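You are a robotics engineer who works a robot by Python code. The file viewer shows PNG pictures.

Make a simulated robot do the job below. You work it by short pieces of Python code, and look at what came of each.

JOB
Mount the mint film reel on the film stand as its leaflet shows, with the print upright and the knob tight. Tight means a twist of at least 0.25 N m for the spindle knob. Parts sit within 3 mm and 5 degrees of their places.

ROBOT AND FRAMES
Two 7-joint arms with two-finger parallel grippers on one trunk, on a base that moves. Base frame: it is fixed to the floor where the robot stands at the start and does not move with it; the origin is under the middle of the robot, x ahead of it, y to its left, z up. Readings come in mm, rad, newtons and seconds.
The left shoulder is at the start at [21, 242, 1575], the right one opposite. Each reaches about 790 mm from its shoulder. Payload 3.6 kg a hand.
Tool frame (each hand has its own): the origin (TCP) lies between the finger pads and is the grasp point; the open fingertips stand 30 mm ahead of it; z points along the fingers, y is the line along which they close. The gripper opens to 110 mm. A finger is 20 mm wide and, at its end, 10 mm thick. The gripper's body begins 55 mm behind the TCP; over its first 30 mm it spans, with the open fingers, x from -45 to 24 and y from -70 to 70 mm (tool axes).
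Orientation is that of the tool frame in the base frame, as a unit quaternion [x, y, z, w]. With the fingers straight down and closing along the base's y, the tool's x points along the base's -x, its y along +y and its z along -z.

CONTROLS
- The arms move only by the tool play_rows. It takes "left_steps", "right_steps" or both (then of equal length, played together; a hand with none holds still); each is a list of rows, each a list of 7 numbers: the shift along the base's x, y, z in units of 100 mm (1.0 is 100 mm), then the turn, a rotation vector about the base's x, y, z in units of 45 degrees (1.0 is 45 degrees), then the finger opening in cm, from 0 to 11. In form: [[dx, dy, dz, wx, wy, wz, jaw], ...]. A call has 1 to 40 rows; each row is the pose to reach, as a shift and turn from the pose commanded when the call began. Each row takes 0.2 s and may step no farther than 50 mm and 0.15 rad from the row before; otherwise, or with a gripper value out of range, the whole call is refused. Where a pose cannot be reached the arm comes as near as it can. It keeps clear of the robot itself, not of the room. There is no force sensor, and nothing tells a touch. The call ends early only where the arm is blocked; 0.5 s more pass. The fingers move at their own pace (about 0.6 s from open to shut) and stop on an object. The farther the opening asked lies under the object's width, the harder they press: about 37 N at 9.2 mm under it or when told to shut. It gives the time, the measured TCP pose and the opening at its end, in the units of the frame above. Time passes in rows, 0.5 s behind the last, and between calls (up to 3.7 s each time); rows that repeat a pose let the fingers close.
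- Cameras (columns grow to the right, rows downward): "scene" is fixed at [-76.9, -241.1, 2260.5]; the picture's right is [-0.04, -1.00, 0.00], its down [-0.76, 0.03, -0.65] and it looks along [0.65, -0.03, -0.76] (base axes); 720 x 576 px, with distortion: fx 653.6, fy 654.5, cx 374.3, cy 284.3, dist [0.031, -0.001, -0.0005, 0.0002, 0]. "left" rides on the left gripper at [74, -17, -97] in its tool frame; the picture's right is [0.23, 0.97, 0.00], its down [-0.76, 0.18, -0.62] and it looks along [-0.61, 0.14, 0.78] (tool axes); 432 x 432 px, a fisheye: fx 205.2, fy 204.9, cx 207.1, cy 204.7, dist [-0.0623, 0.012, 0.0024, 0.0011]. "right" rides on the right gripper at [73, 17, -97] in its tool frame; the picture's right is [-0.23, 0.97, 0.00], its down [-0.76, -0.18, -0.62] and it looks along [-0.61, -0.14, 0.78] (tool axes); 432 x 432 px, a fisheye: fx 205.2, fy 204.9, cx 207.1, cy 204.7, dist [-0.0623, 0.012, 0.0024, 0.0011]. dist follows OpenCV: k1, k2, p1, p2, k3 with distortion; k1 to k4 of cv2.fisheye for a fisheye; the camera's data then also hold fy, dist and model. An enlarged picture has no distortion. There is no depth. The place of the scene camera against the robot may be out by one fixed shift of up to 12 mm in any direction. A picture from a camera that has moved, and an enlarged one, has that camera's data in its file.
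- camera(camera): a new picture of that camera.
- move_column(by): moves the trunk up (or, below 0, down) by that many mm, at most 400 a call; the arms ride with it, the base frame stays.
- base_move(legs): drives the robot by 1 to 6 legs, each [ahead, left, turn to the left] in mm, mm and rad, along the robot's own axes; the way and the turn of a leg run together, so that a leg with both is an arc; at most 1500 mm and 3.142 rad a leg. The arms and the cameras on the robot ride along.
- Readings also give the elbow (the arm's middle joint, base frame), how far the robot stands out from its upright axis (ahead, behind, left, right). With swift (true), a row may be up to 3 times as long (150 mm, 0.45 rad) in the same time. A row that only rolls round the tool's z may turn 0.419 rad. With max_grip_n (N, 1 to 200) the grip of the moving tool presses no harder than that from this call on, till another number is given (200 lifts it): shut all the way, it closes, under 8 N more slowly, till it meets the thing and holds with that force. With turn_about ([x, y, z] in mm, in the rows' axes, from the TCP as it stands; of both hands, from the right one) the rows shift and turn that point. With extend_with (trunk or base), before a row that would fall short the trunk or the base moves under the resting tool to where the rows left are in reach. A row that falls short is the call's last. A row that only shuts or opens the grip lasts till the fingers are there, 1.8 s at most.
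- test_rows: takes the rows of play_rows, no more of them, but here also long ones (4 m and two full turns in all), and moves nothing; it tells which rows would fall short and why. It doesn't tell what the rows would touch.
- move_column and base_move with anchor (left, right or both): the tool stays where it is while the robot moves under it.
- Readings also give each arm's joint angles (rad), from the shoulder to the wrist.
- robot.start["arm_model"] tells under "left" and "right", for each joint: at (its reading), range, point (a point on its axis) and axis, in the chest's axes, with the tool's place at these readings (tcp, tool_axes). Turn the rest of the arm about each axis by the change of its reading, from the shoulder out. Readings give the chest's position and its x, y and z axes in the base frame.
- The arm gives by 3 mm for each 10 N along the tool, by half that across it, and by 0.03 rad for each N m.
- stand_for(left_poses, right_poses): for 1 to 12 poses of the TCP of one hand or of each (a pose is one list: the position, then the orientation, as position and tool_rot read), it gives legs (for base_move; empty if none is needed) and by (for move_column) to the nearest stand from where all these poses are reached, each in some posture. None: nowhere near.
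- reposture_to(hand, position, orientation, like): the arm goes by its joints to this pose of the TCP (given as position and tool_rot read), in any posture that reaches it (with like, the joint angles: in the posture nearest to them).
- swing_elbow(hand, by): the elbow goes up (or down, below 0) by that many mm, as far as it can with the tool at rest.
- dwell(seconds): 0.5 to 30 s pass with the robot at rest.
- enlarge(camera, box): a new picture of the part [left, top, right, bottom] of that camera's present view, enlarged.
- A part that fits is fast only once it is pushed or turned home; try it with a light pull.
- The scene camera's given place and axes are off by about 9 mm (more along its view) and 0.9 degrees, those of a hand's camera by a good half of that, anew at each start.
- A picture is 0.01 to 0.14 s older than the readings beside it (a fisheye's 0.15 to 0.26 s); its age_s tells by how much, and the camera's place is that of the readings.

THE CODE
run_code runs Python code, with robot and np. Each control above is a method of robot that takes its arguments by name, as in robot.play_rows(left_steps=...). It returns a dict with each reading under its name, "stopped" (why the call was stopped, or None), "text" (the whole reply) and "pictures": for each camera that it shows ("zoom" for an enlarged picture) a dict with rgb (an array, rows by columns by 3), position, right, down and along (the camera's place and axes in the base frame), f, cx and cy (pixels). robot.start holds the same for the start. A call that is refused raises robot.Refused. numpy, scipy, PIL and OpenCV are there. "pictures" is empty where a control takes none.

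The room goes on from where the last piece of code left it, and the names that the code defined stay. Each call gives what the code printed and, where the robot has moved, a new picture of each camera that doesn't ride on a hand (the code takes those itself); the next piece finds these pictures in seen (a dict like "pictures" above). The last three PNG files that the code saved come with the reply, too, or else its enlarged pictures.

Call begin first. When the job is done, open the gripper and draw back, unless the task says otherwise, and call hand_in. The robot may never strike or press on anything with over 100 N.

Request:
begin()

```text
The code runs in /workdir/runs/start0.
clock: 0.0
left_position: [455.3, 241.5, 1214.3]
left_tool_rot: [0.0, 1.0, -0.001, -0.002]
left_grip_width: 109.9
left_joint angles: [0.468, -0.175, 0.192, 1.567, 0.836, -2.644, 0.894]
left_elbow: [181.7, 192.0, 1313.9]
right_position: [362.3, -241.7, 1189.7]
right_tool_rot: [0.001, 1.0, 0.0, -0.001]
right_grip_width: 110.1
right_joint angles: [0.147, 0.058, -0.045, 1.916, 1.358, -2.852, 1.356]
right_elbow: [96.1, -254.6, 1269.3]
trunk travel left (down, up): [-688.0, 75.0]
robot x, y, heading: [-3.7, -3.1, -0.004]
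stands out: [514.0, 303.0, 312.0, 312.0]
chest position: [0.6, -0.4, 1575.1]
chest axes: [[1.0, 0.0, -0.0018], [0.0, 1.0, 0.0], [0.0018, 0.0, 1.0]]
at 0 s; pictures: scene
```

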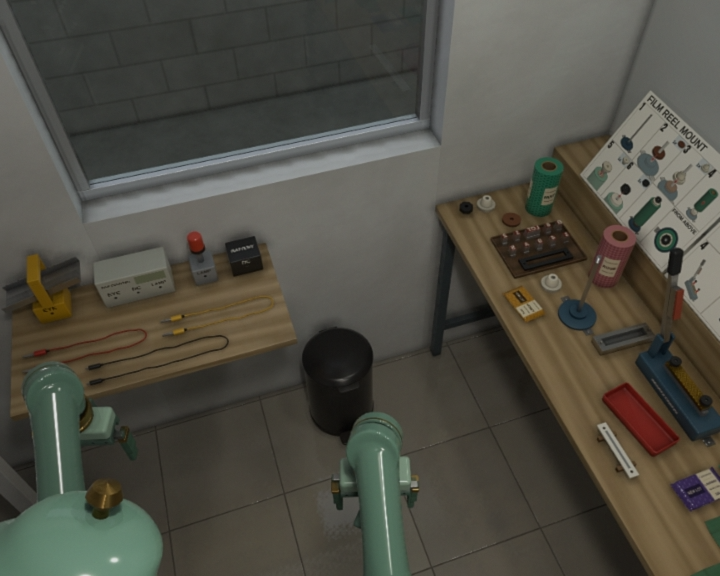

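```python
import json
from PIL import Image
print({k:(v if k!='pictures' else None) for k,v in robot.start.items()})
def save(p,name,scale=1):
    im=Image.fromarray(np.asarray(p['rgb']).astype('uint8'))
    if scale!=1: im=im.resize((int(im.width*scale),int(im.height*scale)),Image.LANCZOS)
    im.save(name)
r=robot.enlarge(camera='scene',box=[570,80,720,230]); print(r['text']); z1=r['pictures']['zoom'];print({k:v for k,v in z1.items() if k!='rgb'}, z1['rgb'].shape); save(z1,'z1.png')
r=robot.enlarge(camera='scene',box=[600,180,720,340]); z2=r['pictures']['zoom']; save(z2,'z2.png')
r=robot.enlarge(camera='scene',box=[440,140,660,360]); z3=r['pictures']['zoom']; save(z3,'z3.png')
```

```text
{'stopped': None, 'text': 'clock: 0.0\nleft_position: [455.3, 241.5, 1214.3]\nleft_tool_rot: [0.0, 1.0, -0.001, -0.002]\nleft_grip_width: 109.9\nleft_joint angles: [0.468, -0.175, 0.192, 1.567, 0.836, -2.644, 0.894]\nleft_elbow: [181.7, 192.0, 1313.9]\nright_position: [362.3, -241.7, 1189.7]\nright_tool_rot: [0.001, 1.0, 0.0, -0.001]\nright_grip_width: 110.1\nright_joint angles: [0.147, 0.058, -0.045, 1.916, 1.358, -2.852, 1.356]\nright_elbow: [96.1, -254.6, 1269.3]\ntrunk travel left (down, up): [-688.0, 75.0]\nrobot x, y, heading: [-3.7, -3.1, -0.004]\nstands out: [514.0, 303.0, 312.0, 312.0]\nchest position: [0.6, -0.4, 1575.1]\nchest axes: [[1.0, 0.0, -0.0018], [0.0, 1.0, 0.0], [0.0018, 0.0, 1.0]]', 'clock': 0.0, 'left_position': [455.3, 241.5, 1214.3], 'left_tool_rot': [0.0, 1.0, -0.001, -0.002], 'left_grip_width': 109.9, 'left_joint angles': [0.468, -0.175, 0.192, 1.567, 0.836, -2.644, 0.894], 'left_elbow': [181.7, 192.0, 1313.9], 'right_position': [362.3, -241.7, 1189.7], 'right_tool_rot': [0.001, 1.0, 0.0, -0.001], 'right_grip_width': 110.1, 'right_joint angles': [0.147, 0.058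, -0.045, 1.916, 1.358, -2.852, 1.356], 'right_elbow': [96.1, -254.6, 1269.3], 'trunk travel left (down, up)': [-688.0, 75.0], 'robot x, y, heading': [-3.7, -3.1, -0.004], 'stands out': [514.0, 303.0, 312.0, 312.0], 'chest position': [0.6, -0.4, 1575.1], 'chest axes': [[1.0, 0.0, -0.0018], [0.0, 1.0, 0.0], [0.0018, 0.0, 1.0]], 'pictures': None, 'arm_model': {'left': {'at': [0.46688, -0.17488, 0.19181, 1.56748, 0.83654, -2.64365, 0.89413], 'range': [[-1.15192, 2.96706], [-0.40143, 2.56563], [-2.56563, 2.56563], [0.03491, 2.51327], [-2.86234, 2.86234], [-2.86234, 2.86234], [-3.00197, 3.00197]], 'point': [[19.5, 173.7, 0.3], [19.5, 241.7, 0.3], [61.0, 225.5, -82.0], [183.9, 192.9, -262.0], [279.0, 205.1, -250.0], [453.9, 241.7, -169.7], [453.9, 241.7, -224.7]], 'axis': [[0.0, -1.0, 0.0], [0.8928, 0.0, 0.4504], [-0.4436, 0.174, 0.8792], [0.0932, -0.9667, 0.2384], [-0.8929, -0.1871, -0.4096], [-0.6757, -0.5422, 0.4995], [-0.0011, 0.0001, 1.0]], 'slides': [False, False, False, False, False, False, False], 'tcp': [454.1, 241.7, -359.7], 'tool_axes': [[-1.0, 0.0001, -0.0011], [0.0001, 1.0, -0.0001], [0.0011, -0.0001, -1.0]]}, 'right': {'at': [0.14626, 0.0576, -0.04485, 1.9169, 1.35839, -2.85152, 1.35647], 'range': [[-1.15192, 2.96706], [-0.40143, 2.56563], [-2.56563, 2.56563], [0.03491, 2.51327], [-2.86234, 2.86234], [-2.86234, 2.86234], [-3.00197, 3.00197]], 'point': [[19.5, -173.6, 0.3], [19.5, -241.7, 0.3], [33.1, -247.1, -92.2], [93.8, -258.3, -303.7], [188.8, -253.8, -286.1], [361.2, -241.7, -194.0], [361.3, -241.7, -249.0]], 'axis': [[0.0, -1.0, 0.0], [-0.9893, 0.0, -0.1461], [0.1459, -0.0576, -0.9876], [0.0359, -0.9973, 0.0634], [0.8805, 0.0616, 0.47], [0.847, -0.1842, -0.4986], [0.0018, -0.0001, -1.0]], 'slides': [False, False, False, False, False, False, False], 'tcp':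 [361.6, -241.7, -384.0], 'tool_axes': [[-1.0, 0.0001, -0.0018], [0.0001, 1.0, -0.0001], [0.0018, -0.0001, -1.0]]}}}
3.88 times; it has an f, cx and cy of its own
{'position': array([ -76.9, -241.1, 2260.5]), 'right': array([-0.039 , -0.9992,  0.    ]), 'down': array([-0.7576,  0.0296, -0.6521]), 'along': array([ 0.6516, -0.0254, -0.7582]), 'f': 2536.2, 'cx': -682.2, 'cy': 786.7, 'age_s': 0.043} (579, 720, 3)
at 0 s; pictures: z1.png, z2.png, z3.png
```

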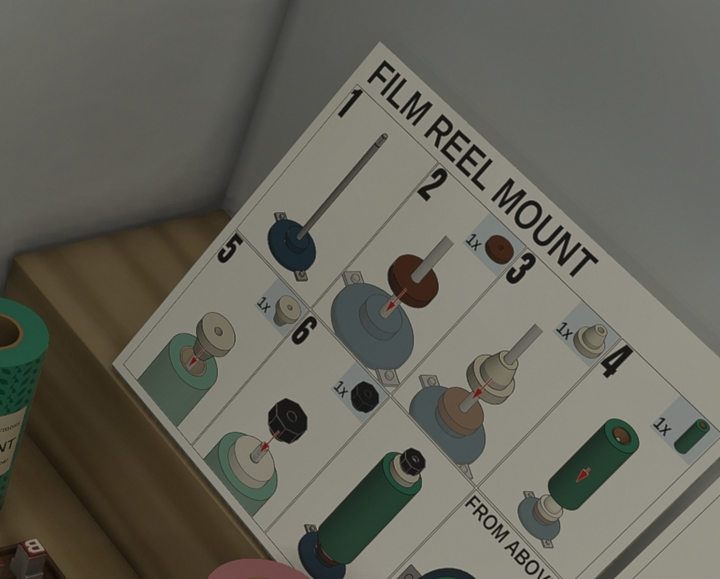

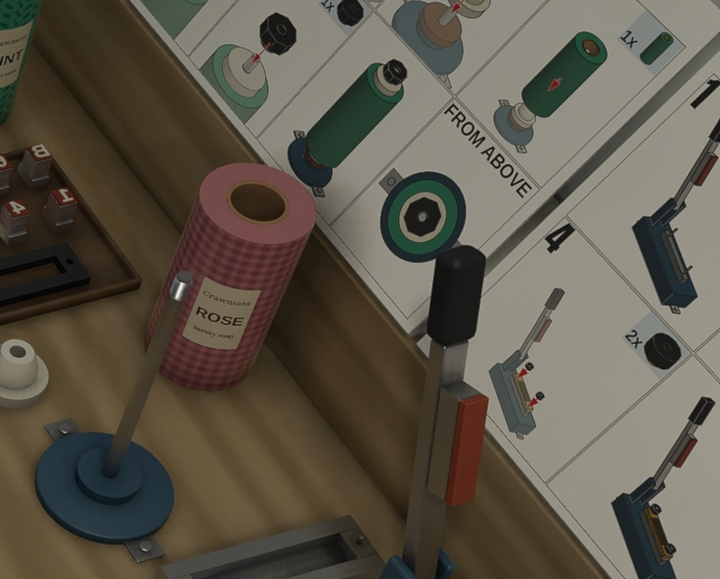

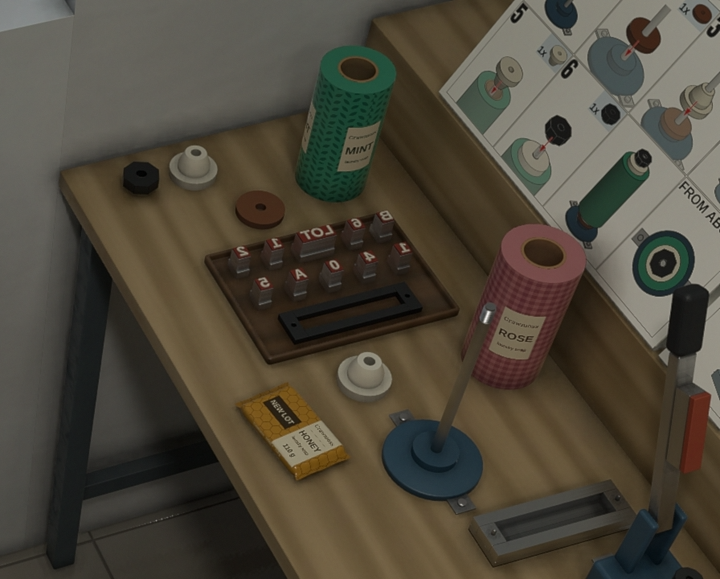

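```python
r=robot.enlarge(camera='scene',box=[575,110,675,210]); save(r['pictures']['zoom'],'z1.png',1.3)
r=robot.enlarge(camera='scene',box=[630,130,720,260]); save(r['pictures']['zoom'],'z2.png',1.3)
r=robot.enlarge(camera='scene',box=[450,145,575,245]); z3=r['pictures']['zoom']; save(z3,'z3.png',1.3)
```

```text
at 0 s; pictures: z1.png, z2.png, z3.png
```

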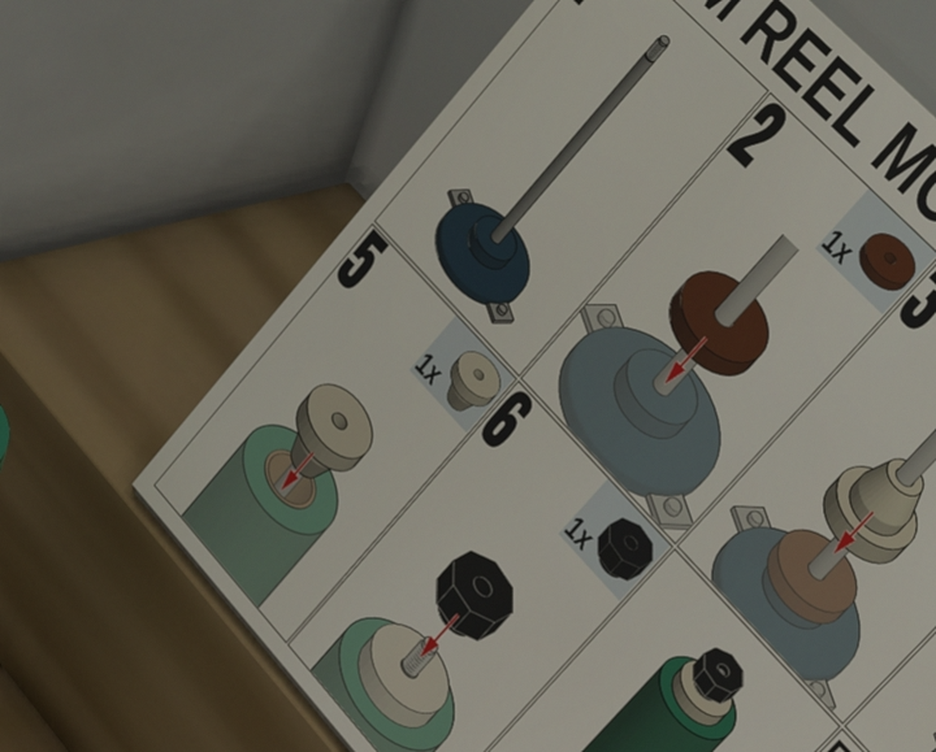

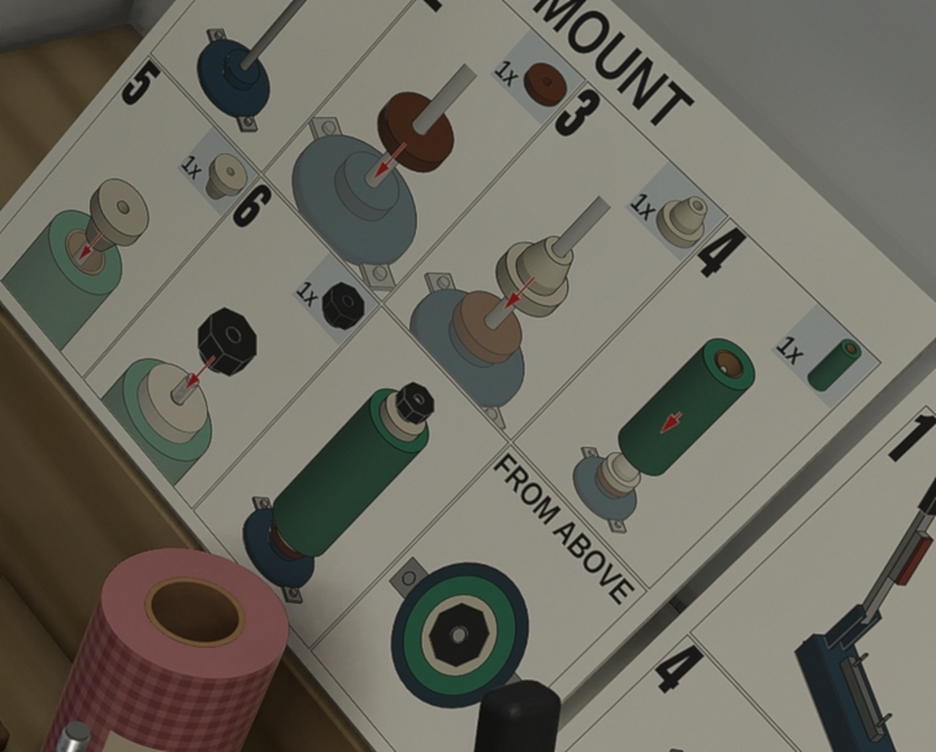

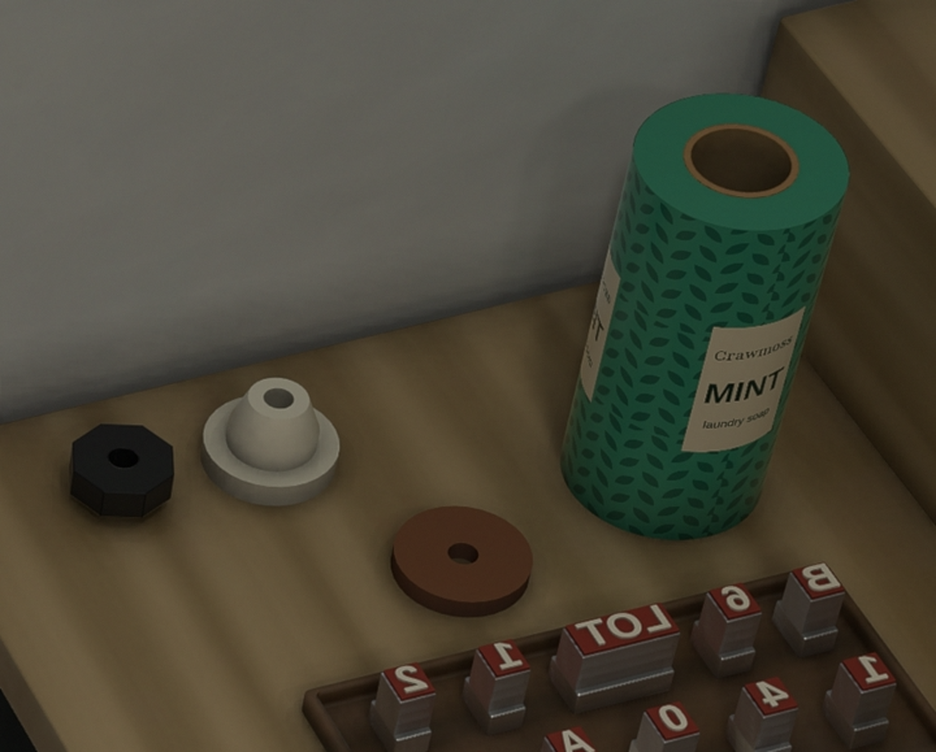

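```python
import cv2
from scipy.spatial.transform import Rotation as R
S=robot.start['pictures']['scene']
print({k:v for k,v in S.items() if k!='rgb'})
def ray(p,u,v):
    f=p['f']; fy=p.get('fy',f)
    if 'dist' in p and p['dist'] is not None:
        K=np.array([[f,0,p['cx']],[0,fy,p['cy']],[0,0,1.]])
        pt=np.array([[[u,v]]],float)
        d=np.array(p['dist'],float)
        if len(d)==4: x,y=cv2.fisheye.undistortPoints(pt,K,d)[0,0]
        else: x,y=cv2.undistortPoints(pt,K,d)[0,0]
    else:
        x=(u-p['cx'])/f; y=(v-p['cy'])/fy
    d=np.array(p['right'])*x+np.array(p['down'])*y+np.array(p['along'])
    return np.array(p['position'],float), d/np.linalg.norm(d)
def onz(p,u,v,z):
    o,d=ray(p,u,v); return o+d*(z-o[2])/d[2]
def proj(p,P):
    P=np.atleast_2d(np.array(P,float))-np.array(p['position'])
    c=np.stack([P@np.array(p['right']),P@np.array(p['down']),P@np.array(p['along'])],1)
    f=p['f']; fy=p.get('fy',f)
    K=np.array([[f,0,p['cx']],[0,fy,p['cy']],[0,0,1.]])
    if 'dist' in p and p['dist'] is not None:
        d=np.array(p['dist'],float)
        if len(d)==4: return cv2.fisheye.projectPoints(c[None],np.zeros(3),np.zeros(3),K,d)[0][0]
        return cv2.projectPoints(c,np.zeros(3),np.zeros(3),K,d)[0][:,0]
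    return np.stack([c[:,0]/c[:,2]*f+p['cx'],c[:,1]/c[:,2]*fy+p['cy']],1)
print('leg foot',onz(S,436,355,0))
for z in (700,750,800,850,900,950):
    print(z,'corner',onz(S,436,204,z).round(),'edge',onz(S,640,575,z).round(),'stand',onz(S,577,316,z).round(),'mint',onz(S,538,207,z).round(), 'knob',onz(S,466,209,z).round())
r=robot.enlarge(camera='scene',box=[400,180,560,380]); z=r['pictures']['zoom']; save(z,'z1.png',1.3)
r=robot.enlarge(camera='scene',box=[500,220,660,360]); z2=r['pictures']['zoom']; save(z2,'z2.png',1.3)
```

```text
{'position': array([ -76.9, -241.1, 2260.5]), 'right': array([-0.039 , -0.9992,  0.    ]), 'down': array([-0.7576,  0.0296, -0.6521]), 'along': array([ 0.6516, -0.0254, -0.7582]), 'f': 653.6, 'cx': 374.3, 'cy': 284.3, 'fy': 654.5, 'dist': array([ 0.031 , -0.001 , -0.0005,  0.0002,  0.    ]), 'model': 'radial', 'age_s': 0.043}
leg foot [1467.52137375 -558.8418697     0.        ]
700 corner [1627. -525.  700.] edge [ 375. -860.  700.] stand [1114. -899.  700.] mint [1597. -879.  700.] knob [1598. -627.  700.]
750 corner [1573. -516.  750.] edge [ 361. -840.  750.] stand [1076. -878.  750.] mint [1544. -858.  750.] knob [1544. -614.  750.]
800 corner [1518. -507.  800.] edge [ 346. -820.  800.] stand [1038. -857.  800.] mint [1490. -838.  800.] knob [1490. -602.  800.]
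850 corner [1464. -497.  850.] edge [ 332. -800.  850.] stand [1000. -836.  850.] mint [1436. -818.  850.] knob [1437. -590.  850.]
900 corner [1409. -488.  900.] edge [ 317. -780.  900.] stand [ 962. -815.  900.] mint [1383. -797.  900.] knob [1383. -577.  900.]
950 corner [1354. -479.  950.] edge [ 303. -761.  950.] stand [ 924. -793.  950.] mint [1329. -777.  950.] knob [1329. -565.  950.]
at 0 s; pictures: z1.png, z2.png
```

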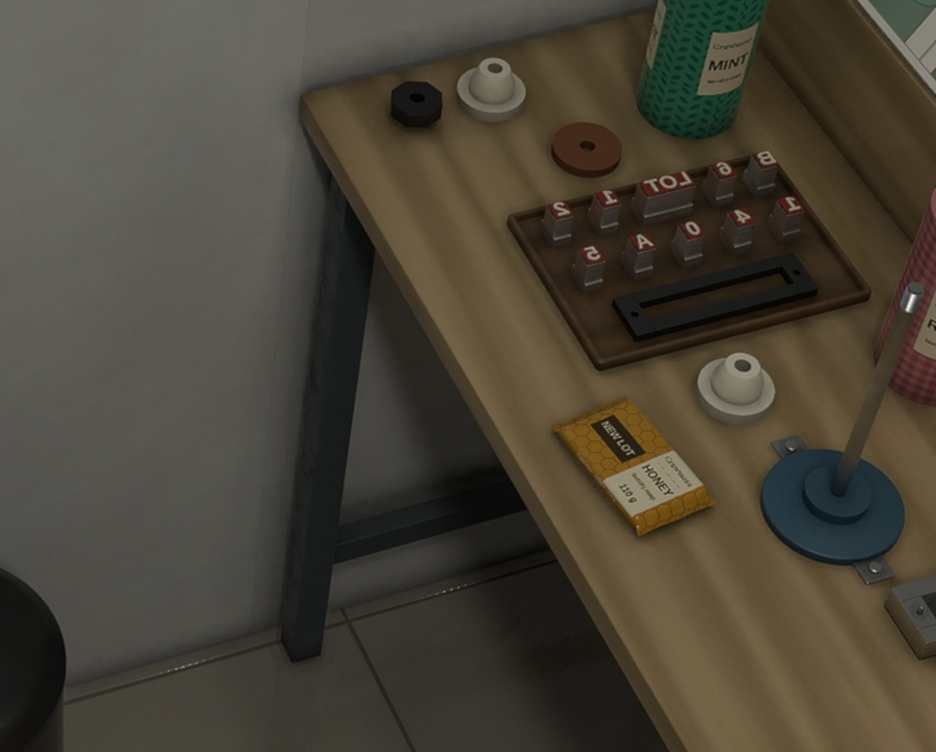

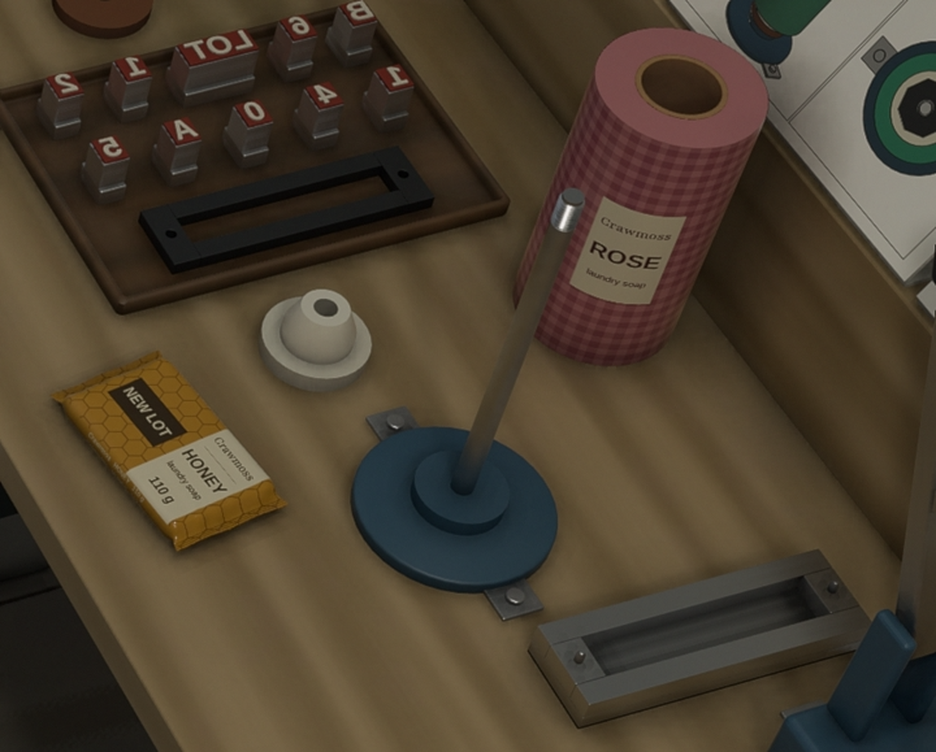

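```python
print('bin foot near',onz(S,342,434,0).round(),'left',onz(S,311,405,0).round(),'right',onz(S,373,400,0).round(), 'pedal', onz(S,346,440,10).round())
for z in (300,400,450,500): print(z,'bin top',onz(S,338,358,z).round())
for z in (750,800,850): print(z,'side table',onz(S,297,339,z).round(),onz(S,266,243,z).round(),onz(S,10,415,z).round())
print('wall foot',onz(S,400,361,0).round(),onz(S,200,414,0).round(),onz(S,140,431,0).round())
l=robot.camera(camera='left')['pictures']['left']; save(l,'l.png',2)
rr=robot.camera(camera='right')['pictures']['right']; save(rr,'r.png',2)
print({k:v for k,v in l.items() if k!='rgb'})
```

```text
bin foot near [1120. -165.    0.] left [1251.  -44.    0.] right [1263. -288.    0.] pedal [1090. -180.   10.]
300 bin top [1263. -162.  300.]
400 bin top [1195. -166.  400.]
450 bin top [1161. -168.  450.]
500 bin top [1127. -170.  500.]
750 side table [1025.  -64.  750.] [1410.   50.  750.] [814. 664. 750.]
800 side table [989. -70. 800.] [1361.   40.  800.] [784. 634. 800.]
850 side table [952. -76. 850.] [1311.   31.  850.] [755. 604. 850.]
wall foot [1443. -407.    0.] [1228.  386.    0.] [1165.  603.    0.]
{'position': array([ 382.2,  225.1, 1312.1]), 'right': array([-0.2268,  0.974 ,  0.002 ]), 'down': array([0.7636, 0.1765, 0.6212]), 'along': array([ 0.6047,  0.1423, -0.7836]), 'f': 205.2, 'cx': 207.1, 'cy': 204.7, 'fy': 204.9, 'dist': array([-0.0623,  0.012 ,  0.0024,  0.0011]), 'model': 'fisheye', 'age_s': 0.221}
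at 0 s; pictures: l.png, r.png
```

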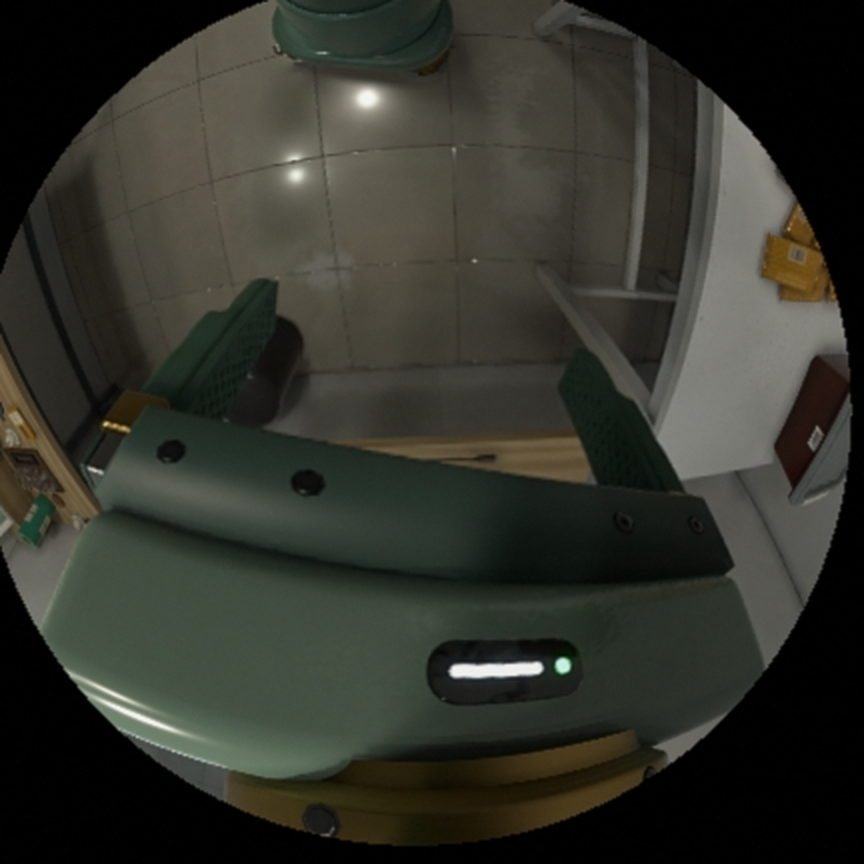

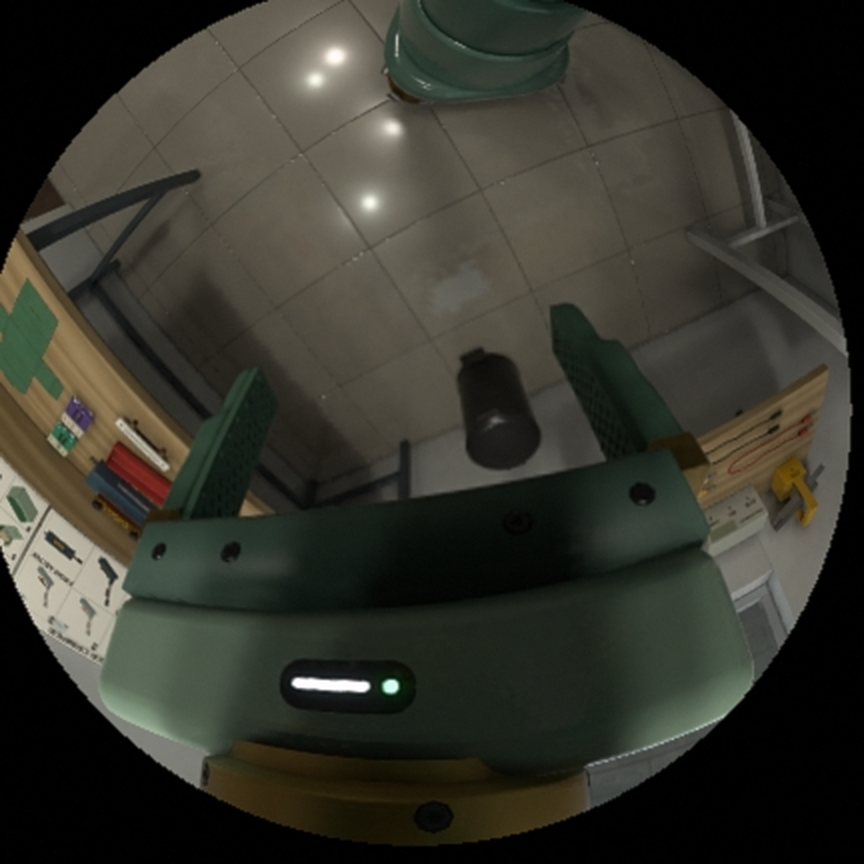

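```python
def height_over(p,u,v,xy):
    o,d=ray(p,u,v); t=((np.array(xy[:2])-o[:2])@d[:2])/(d[:2]@d[:2]); return o+t*d
ZT=835
O=onz(S,436,204,ZT); E=onz(S,640,575,ZT); U=(O-E)/np.linalg.norm(O-E); N=np.array([U[1],-U[0],0]); print(O,U,N,np.arctan2(N[1],N[0]))
def bf(P): d=np.array(P)-O; return np.array([d@U,d@N,P[2]]).round()
b=onz(z2,463/1.3,487/1.3,ZT+25); t=height_over(z2,572/1.3,197/1.3,b); print('spindle',b,t,bf(b))
b=onz(z2,597/1.3,305/1.3,ZT); t=height_over(z2,682/1.3,88/1.3,b); print('rose',b,t,bf(b), np.linalg.norm(onz(z2,596/1.3,75/1.3,t[2])-onz(z2,768/1.3,100/1.3,t[2])))
b=onz(z3,662/1.3,478/1.3,ZT); t=height_over(z3,741/1.3,160/1.3,b); print('mint',b,t,bf(b), np.linalg.norm(onz(z3,633/1.3,150/1.3,t[2])-onz(z3,849/1.3,172/1.3,t[2])))
for nme,zz,(u,v),h,(ul,ur) in [('coneA',z2,(316,335),10,(262,372)),('coneB',z3,(271,440),10,(203,340)),('washer',z3,(462,553),8,(392,533)),('knob',z3,(122,458),18,(71,174))]:
    P=onz(zz,u/1.3,v/1.3,ZT+h); print(nme,P.round(),bf(P),np.linalg.norm(onz(zz,ul/1.3,v/1.3,ZT+h)-onz(zz,ur/1.3,v/1.3,ZT+h)))
b=onz(S,653,365,ZT); t=height_over(S,677,251,b); print('crimper',b,t,bf(b))
print('shelf corner',bf(onz(S,297,339,840)),'bin',bf(np.array([1215,-168,0])),'robot',bf(np.array([0,0,0.])))
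print('riser',bf(onz(S,548,172,ZT)), bf(onz(S,700,372,ZT)))
```

```text
[1479.96223482 -500.15656553  835.        ] [ 9.66008907e-01  2.58508783e-01 -1.92039972e-16] [ 0.25850878 -0.96600891  0.        ] -1.3093181325398484
spindle [1010.30176712 -840.70339048  860.        ] [1010.56026183 -840.23420892 1074.65647693] [-542.  208.  860.]
rose [1150.88604401 -953.8792881   835.        ] [1151.3580169  -953.06505644  999.91739765] [-435.  353.  835.] 84.20099082019193
mint [1444.96822271 -823.22271713  835.        ] [1445.31640944 -822.31080092 1006.00238199] [-117.  303.  835.] 84.74876205498316
coneA [1127. -794.  845.] [-417.  193.  845.] 58.44680128969326
coneB [1464. -658.  845.] [-56. 148. 845.] 58.195029420528996
washer [1394. -728.  843.] [-142.  198.  843.] 58.681112936690866
knob [1447. -591.  853.] [-56.  79. 853.] 43.352478997776394
crimper [ 845.12967675 -998.31596301  835.        ] [ 887.69788572 -939.52480297 1219.16322896] [-742.  317.  835.]
shelf corner [-393. -546.  840.] bin [-170. -389.    0.] robot [-1300.  -866.     0.]
riser [ 36. 415. 835.] [-795.  419.  835.]
at 0 s; pictures: none, as the robot has not moved
```

```python
r=robot.base_move(legs=[[0,0,-1.305],[250,450,0]]); print(r['text'])
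x,y,h=r['robot x, y, heading']; print(bf(np.array([x,y,0])))
```

```text
clock: 7.1
left_position: [850.0, -505.9, 1214.0]
left_tool_rot: [0.61, 0.793, 0.001, -0.001]
left_grip_width: 109.9
left_joint angles: [0.466, -0.176, 0.192, 1.569, 0.836, -2.644, 0.894]
left_elbow: [734.1, -256.4, 1311.8]
right_position: [360.4, -540.8, 1190.2]
right_tool_rot: [0.61, 0.792, 0.001, -0.001]
right_grip_width: 110.1
right_joint angles: [0.147, 0.056, -0.044, 1.918, 1.36, -2.855, 1.358]
right_elbow: [275.9, -285.6, 1269.0]
trunk travel left (down, up): [-688.0, 75.0]
robot x, y, heading: [500.3, -127.9, -1.309]
stands out: [514.0, 324.0, 312.0, 311.0]
chest position: [501.1, -129.2, 1574.6]
chest axes: [[0.2555, -0.9668, -0.0021], [0.9668, 0.2555, -0.0007], [0.0012, -0.0019, 1.0]]
[-850. -613.    0.]
at 7 s; pictures: scene
```

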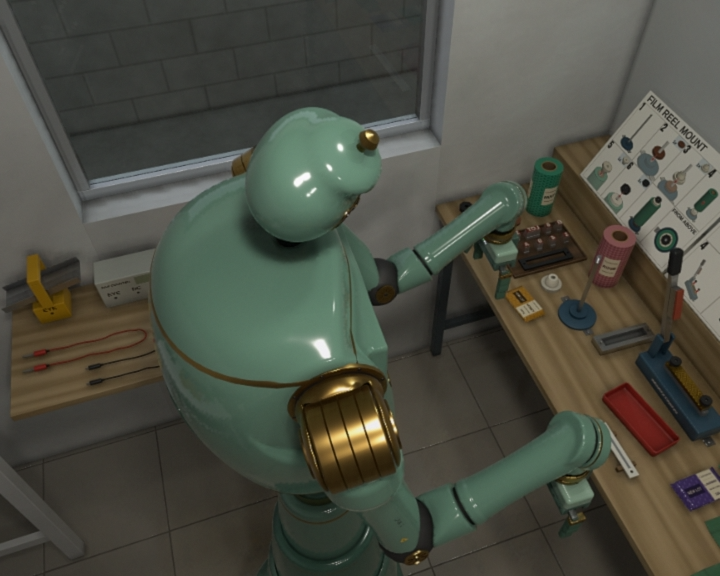

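```python
def W(u,n,z): return np.array([O[0],O[1],0])+U*u+N*n+np.array([0,0,z])
Z=np.array([0,0,1.])
def rot(zdir,xhint):
    z=np.array(zdir,float); z/=np.linalg.norm(z); x=np.array(xhint,float); x=x-z*(x@z); x/=np.linalg.norm(x); y=np.cross(z,x)
    return R.from_matrix(np.stack([x,y,z],1))
def pose(P,Rr): return list(map(float,P))+list(map(float,Rr.as_quat()))
down=rot(-Z,-N)
for nm,ps in {'all':[W(-117,303,990),W(-56,79,850),W(-56,148,855),W(-142,198,855),W(-542,208,1260),W(-542,208,900)],'nomint':[W(-56,79,850),W(-56,148,855),W(-142,198,855),W(-542,208,900)]}.items():
    print(nm,robot.stand_for(left_poses=[pose(p,down) for p in ps])['text'])
l=robot.camera(camera='left')['pictures']['left']; save(l,'l.png',2)
rr=robot.camera(camera='right')['pictures']['right']; save(rr,'r.png',2)
```

```text
all legs: [[450.0, 300.0, 0.0]]
by: -300.0
nomint legs: [[300.0, 225.0, 0.0]]
by: -500.0
at 7 s; pictures: scene, l.png, r.png
```

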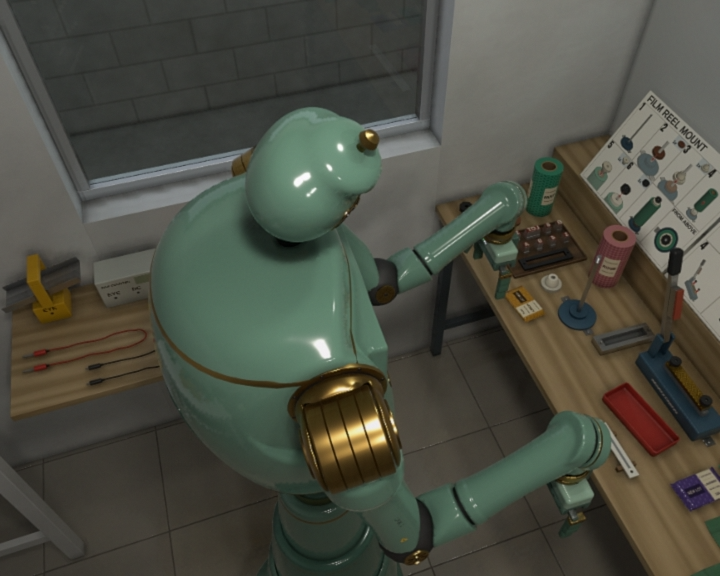

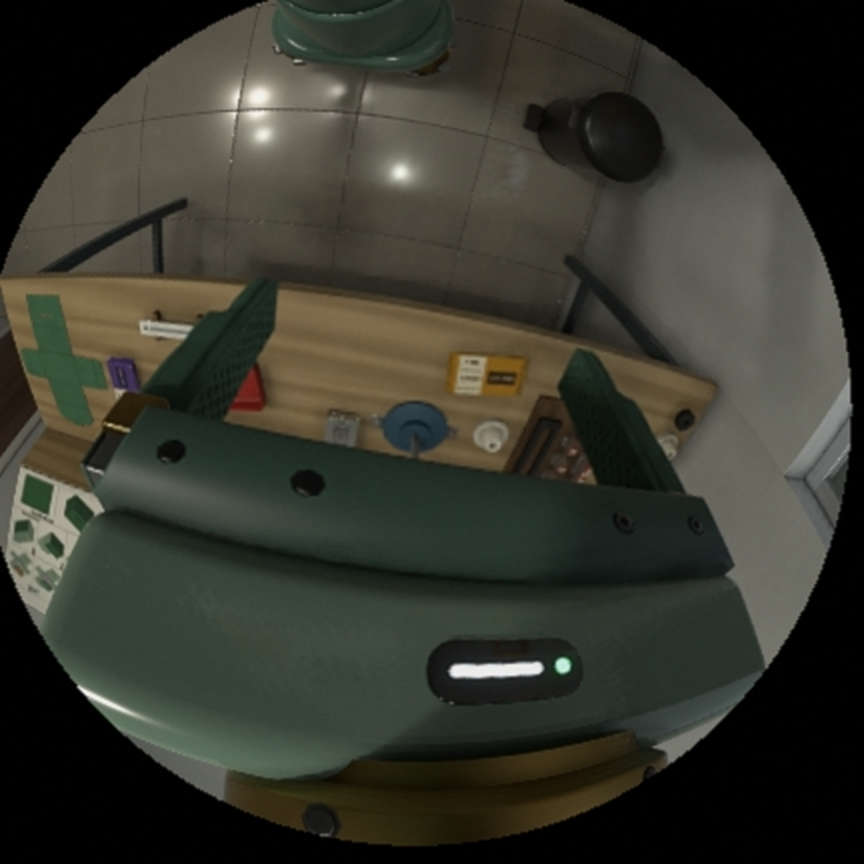

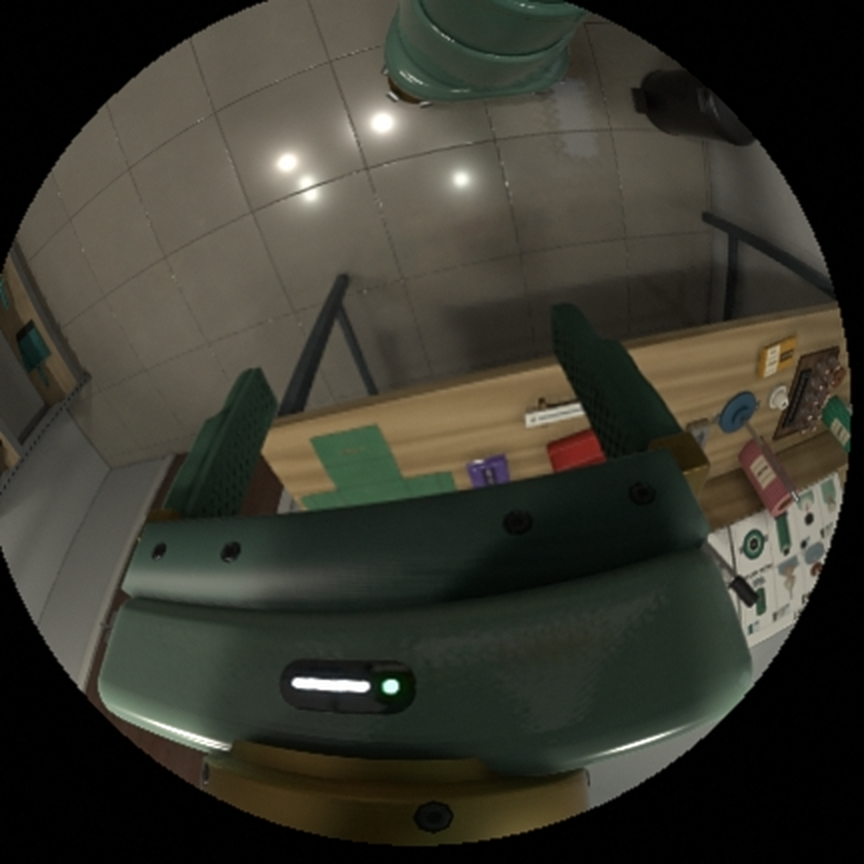

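```python
for z in (100,200):
    print(z,[bf(onz(l,u/2,v/2,z)) for u,v in [(274,40),(300,60),(400,70),(440,60),(453,20)]],[bf(onz(rr,u/2,v/2,z)) for u,v in [(386,60),(420,95),(520,92),(568,65)]])
print('pedal',bf(onz(l,526/2,115/2,20)),'bin',bf(onz(l,540/2,135/2,20)),'leg',bf(onz(l,568/2,259/2,0)))
def tri(obs):
    A=np.zeros((3,3));b=np.zeros(3)
    for p,u,v in obs:
        o,d=ray(p,u,v); M=np.eye(3)-np.outer(d,d); A+=M; b+=M@o
    X=np.linalg.solve(A,b)
    res=[]
    for p,u,v in obs:
        o,d=ray(p,u,v); res.append(np.linalg.norm(np.cross(X-o,d)))
    return X,np.round(res,1)
X,res=tri([(S,677,255),(rr,750/2,595/2)]); print('crimper top',bf(X),res)
X,res=tri([(S,466,207),(l,684/2,418/2)]); print('knob',bf(X),res)
X,res=tri([(S,436,204),(l,717/2,385/2)]); print('corner',bf(X),res)
r=robot.move_column(by=-150); print(r['text'])
```

```text
100 [array([-1103.,  -520.,   100.]), array([-1006.,  -450.,   100.]), array([-716., -450.,  100.]), array([-617., -509.,  100.]), array([-614., -658.,  100.])] [array([-1089.,  -599.,   100.]), array([-1026.,  -464.,   100.]), array([-749., -433.,  100.]), array([-582., -518.,  100.])]
200 [array([-1063.,  -496.,   200.]), array([-975., -432.,  200.]), array([-709., -432.,  200.]), array([-618., -486.,  200.]), array([-615., -622.,  200.])] [array([-1088.,  -576.,   200.]), array([-1031.,  -452.,   200.]), array([-776., -424.,  200.]), array([-624., -502.,  200.])]
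pedal [-321. -422.   20.] bin [-261. -371.   20.] leg [-23.  16.   0.]
crimper top [-633.  334. 1137.] [5.4 5.4]
knob [ 12.  96. 781.] [17.8 17.8]
corner [-46. -35. 867.] [18.6 18.6]
clock: 9.5
left_position: [849.4, -504.3, 1065.5]
left_tool_rot: [0.61, 0.793, 0.0, 0.0]
left_grip_width: 109.9
left_joint angles: [0.466, -0.188, 0.201, 1.6, 0.841, -2.672, 0.899]
left_elbow: [728.2, -259.7, 1162.6]
right_position: [357.2, -540.2, 1041.1]
right_tool_rot: [0.61, 0.792, 0.0, -0.001]
right_grip_width: 110.1
right_joint angles: [0.148, 0.112, -0.086, 1.943, 1.433, -2.861, 1.431]
right_elbow: [260.8, -289.6, 1123.3]
trunk travel left (down, up): [-538.0, 225.0]
robot x, y, heading: [500.1, -127.9, -1.309]
stands out: [513.0, 324.0, 312.0, 326.0]
chest position: [499.8, -133.8, 1425.4]
chest axes: [[0.2553, -0.9667, -0.0173], [0.9668, 0.2554, 0.0001], [0.0044, -0.0168, 0.9999]]
at 9 s; pictures: scene
```

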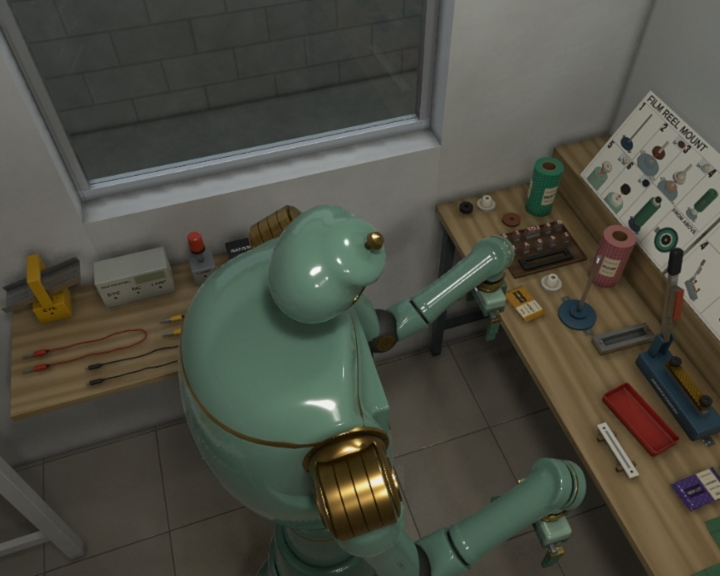

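```python
from scipy.spatial.transform import Slerp
ST=dict(r)
def upd(r):
    for k,v in r.items():
        if k not in('pictures','text'): ST[k]=v
    return r
def cur(h): return np.array(ST[h+'_position'],float), R.from_quat(ST[h+'_tool_rot'])
JAW={'left':11.0,'right':11.0}
def mkrows(h,P,Rr=None,jaw=None,step=30,astep=0.12,n=None,hold=0,frm=None,ease=True):
    P0,R0=cur(h) if frm is None else frm
    if Rr is None: Rr=R0
    d=np.array(P,float)-P0; w=(Rr*R0.inv()).as_rotvec()
    if n is None: n=max(1,int(np.ceil(max(np.linalg.norm(d)/step,np.linalg.norm(w)/astep))))
    j=JAW[h] if jaw is None else jaw
    rows=[list(d*s/100)+list(w*s/(np.pi/4))+[j] for s in np.arange(1,n+1)/n]
    rows+= [rows[-1]]*hold
    return [[float(x) for x in rw] for rw in rows]
def show(h):
    P,Rr=cur(h); M=Rr.as_matrix(); B=np.stack([U,N,Z])
    print(h,'uNz',np.round([(P-O)@U,(P-O)@N,P[2]],1),'z',(B@M[:,2]).round(3),'x',(B@M[:,0]).round(3),'w',ST[h+'_grip_width'],'q',ST[h+'_joint angles'],'elb',bf(np.array(ST[h+'_elbow'])))
def go(h,P,Rr=None,jaw=None,step=30,astep=0.12,hold=0,quiet=False,**kw):
    rows=mkrows(h,P,Rr,jaw,step,astep,hold=hold)
    if jaw is not None: JAW[h]=jaw
    assert len(rows)<=40,len(rows)
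    r=upd(robot.play_rows(**{h+'_steps':rows},**kw))
    if r['stopped']: print('STOPPED',r['stopped'])
    if not quiet: show(h)
    return r
def test(h,P,Rr=None):
    rows=mkrows(h,P,Rr,step=45,astep=0.14)
    return robot.test_rows(**{h+'_steps':rows})['text']
AM=robot.start['arm_model']
def fk(h,q,full=False):
    m=AM[h]; Rm=np.eye(3); t=np.zeros(3); pts=[]
    for i in range(7):
        a=np.array(m['axis'][i]); a=a/np.linalg.norm(a); p=np.array(m['point'][i])
        pts.append(Rm@p+t)
        Ri=cv2.Rodrigues(a*(q[i]-m['at'][i]))[0]
        t=t+Rm@(p-Ri@p); Rm=Rm@Ri
    P=Rm@np.array(m['tcp'])+t; M=Rm@np.array(m['tool_axes']).T
    return (P,M,pts) if full else (P,M)
def chest(): return np.array(ST['chest position']), np.array(ST['chest axes']).T
c,C=chest(); P,M=fk('left',ST['left_joint angles']); print(c+C@P, ST['left_position'], R.from_matrix(C@M).as_quat())
P,Rr=cur('left'); go('left',P+Z*200-N*30)
P,Rr=cur('right'); go('right',P+Z*200)
r=upd(robot.move_column(by=-150)); print(r['text'])
```

```text
[ 848.21201253 -503.89588625 1065.42285769] [849.4, -504.3, 1065.5] [6.10558361e-01 7.91969685e-01 1.58264732e-03 4.34142026e-05]
left uNz [-612.1 -186.8 1263.7] z [ 0.  0. -1.] x [ 0.002 -1.     0.   ] w 109.9 q [1.375, 0.859, -1.199, 1.888, 2.328, -2.279, 1.824] elb [-392. -366. 1387.]
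right uNz [-1092.9  -252.2  1239.2] z [-0.001 -0.002 -1.   ] x [ 0.003 -1.     0.002] w 110.1 q [1.093, 0.92, -0.96, 2.159, 2.37, -2.44, 2.063] elb [-1327.  -400.  1343.]
clock: 17.3
left_position: [841.2, -476.3, 1115.0]
left_tool_rot: [0.61, 0.793, 0.0, 0.0]
left_grip_width: 109.9
left_joint angles: [1.749, 0.939, -1.593, 1.984, 2.285, -1.953, 1.682]
left_elbow: [1025.8, -253.1, 1296.4]
right_position: [358.9, -537.9, 1090.2]
right_tool_rot: [0.61, 0.792, 0.0, -0.001]
right_grip_width: 110.1
right_joint angles: [1.597, 1.051, -1.489, 2.246, 2.222, -1.974, 1.843]
right_elbow: [74.8, -475.8, 1268.4]
trunk travel left (down, up): [-388.0, 375.0]
robot x, y, heading: [500.1, -127.9, -1.309]
stands out: [480.0, 324.0, 540.0, 561.0]
chest position: [505.9, -156.6, 1276.7]
chest axes: [[0.2546, -0.9638, -0.079], [0.9668, 0.2554, 0.0], [0.0202, -0.0764, 0.9969]]
at 17 s; pictures: scene
```

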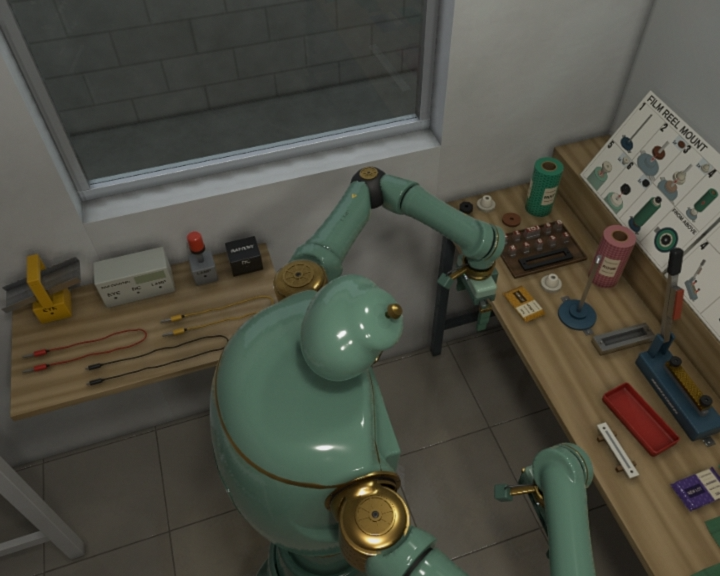

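```python
r=upd(robot.move_column(by=75))
r=upd(robot.base_move(legs=[[300,100,0],[20,105,0]])); print(r['text'])
x,y,h=r['robot x, y, heading']; print(bf(np.array([x,y,0]))); show('left'); show('right')
def cam(h):
    r=robot.camera(camera=h); upd(r); p=r['pictures'][h]; p['tcp']=cur(h) if h!='scene' else None; p['hand']=h; return p
l=cam('left'); save(l,'l.png',2); rr=cam('right'); save(rr,'r.png',2)
```

```text
clock: 24.2
left_position: [1119.1, -734.3, 1189.0]
left_tool_rot: [0.61, 0.793, 0.001, -0.001]
left_grip_width: 109.9
left_joint angles: [1.806, 0.906, -1.724, 1.927, 2.272, -1.855, 1.597]
left_elbow: [1296.8, -504.0, 1387.3]
right_position: [636.1, -796.1, 1165.4]
right_tool_rot: [0.61, 0.792, 0.0, -0.001]
right_grip_width: 110.1
right_joint angles: [1.689, 1.028, -1.644, 2.19, 2.196, -1.871, 1.756]
right_elbow: [358.5, -721.4, 1366.0]
trunk travel left (down, up): [-465.0, 298.0]
robot x, y, heading: [779.2, -383.3, -1.316]
stands out: [479.0, 319.0, 537.0, 558.0]
chest position: [781.7, -400.1, 1350.6]
chest axes: [[0.2546, -0.9662, -0.0408], [0.967, 0.2548, 0.0008], [0.0096, -0.0397, 0.9992]]
[-647. -294.    0.]
left uNz [-409.1  132.9 1189. ] z [ 0.    -0.003 -1.   ] x [ 0.002 -1.     0.003] w 109.9 q [1.806, 0.906, -1.724, 1.927, 2.272, -1.855, 1.597] elb [-178.  -44. 1387.]
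right uNz [-891.7   67.7 1165.4] z [-0.001 -0.002 -1.   ] x [ 0.003 -1.     0.002] w 110.1 q [1.689, 1.028, -1.644, 2.19, 2.196, -1.871, 1.756] elb [-1141.   -76.  1366.]
at 24 s; pictures: scene, l.png, r.png
```

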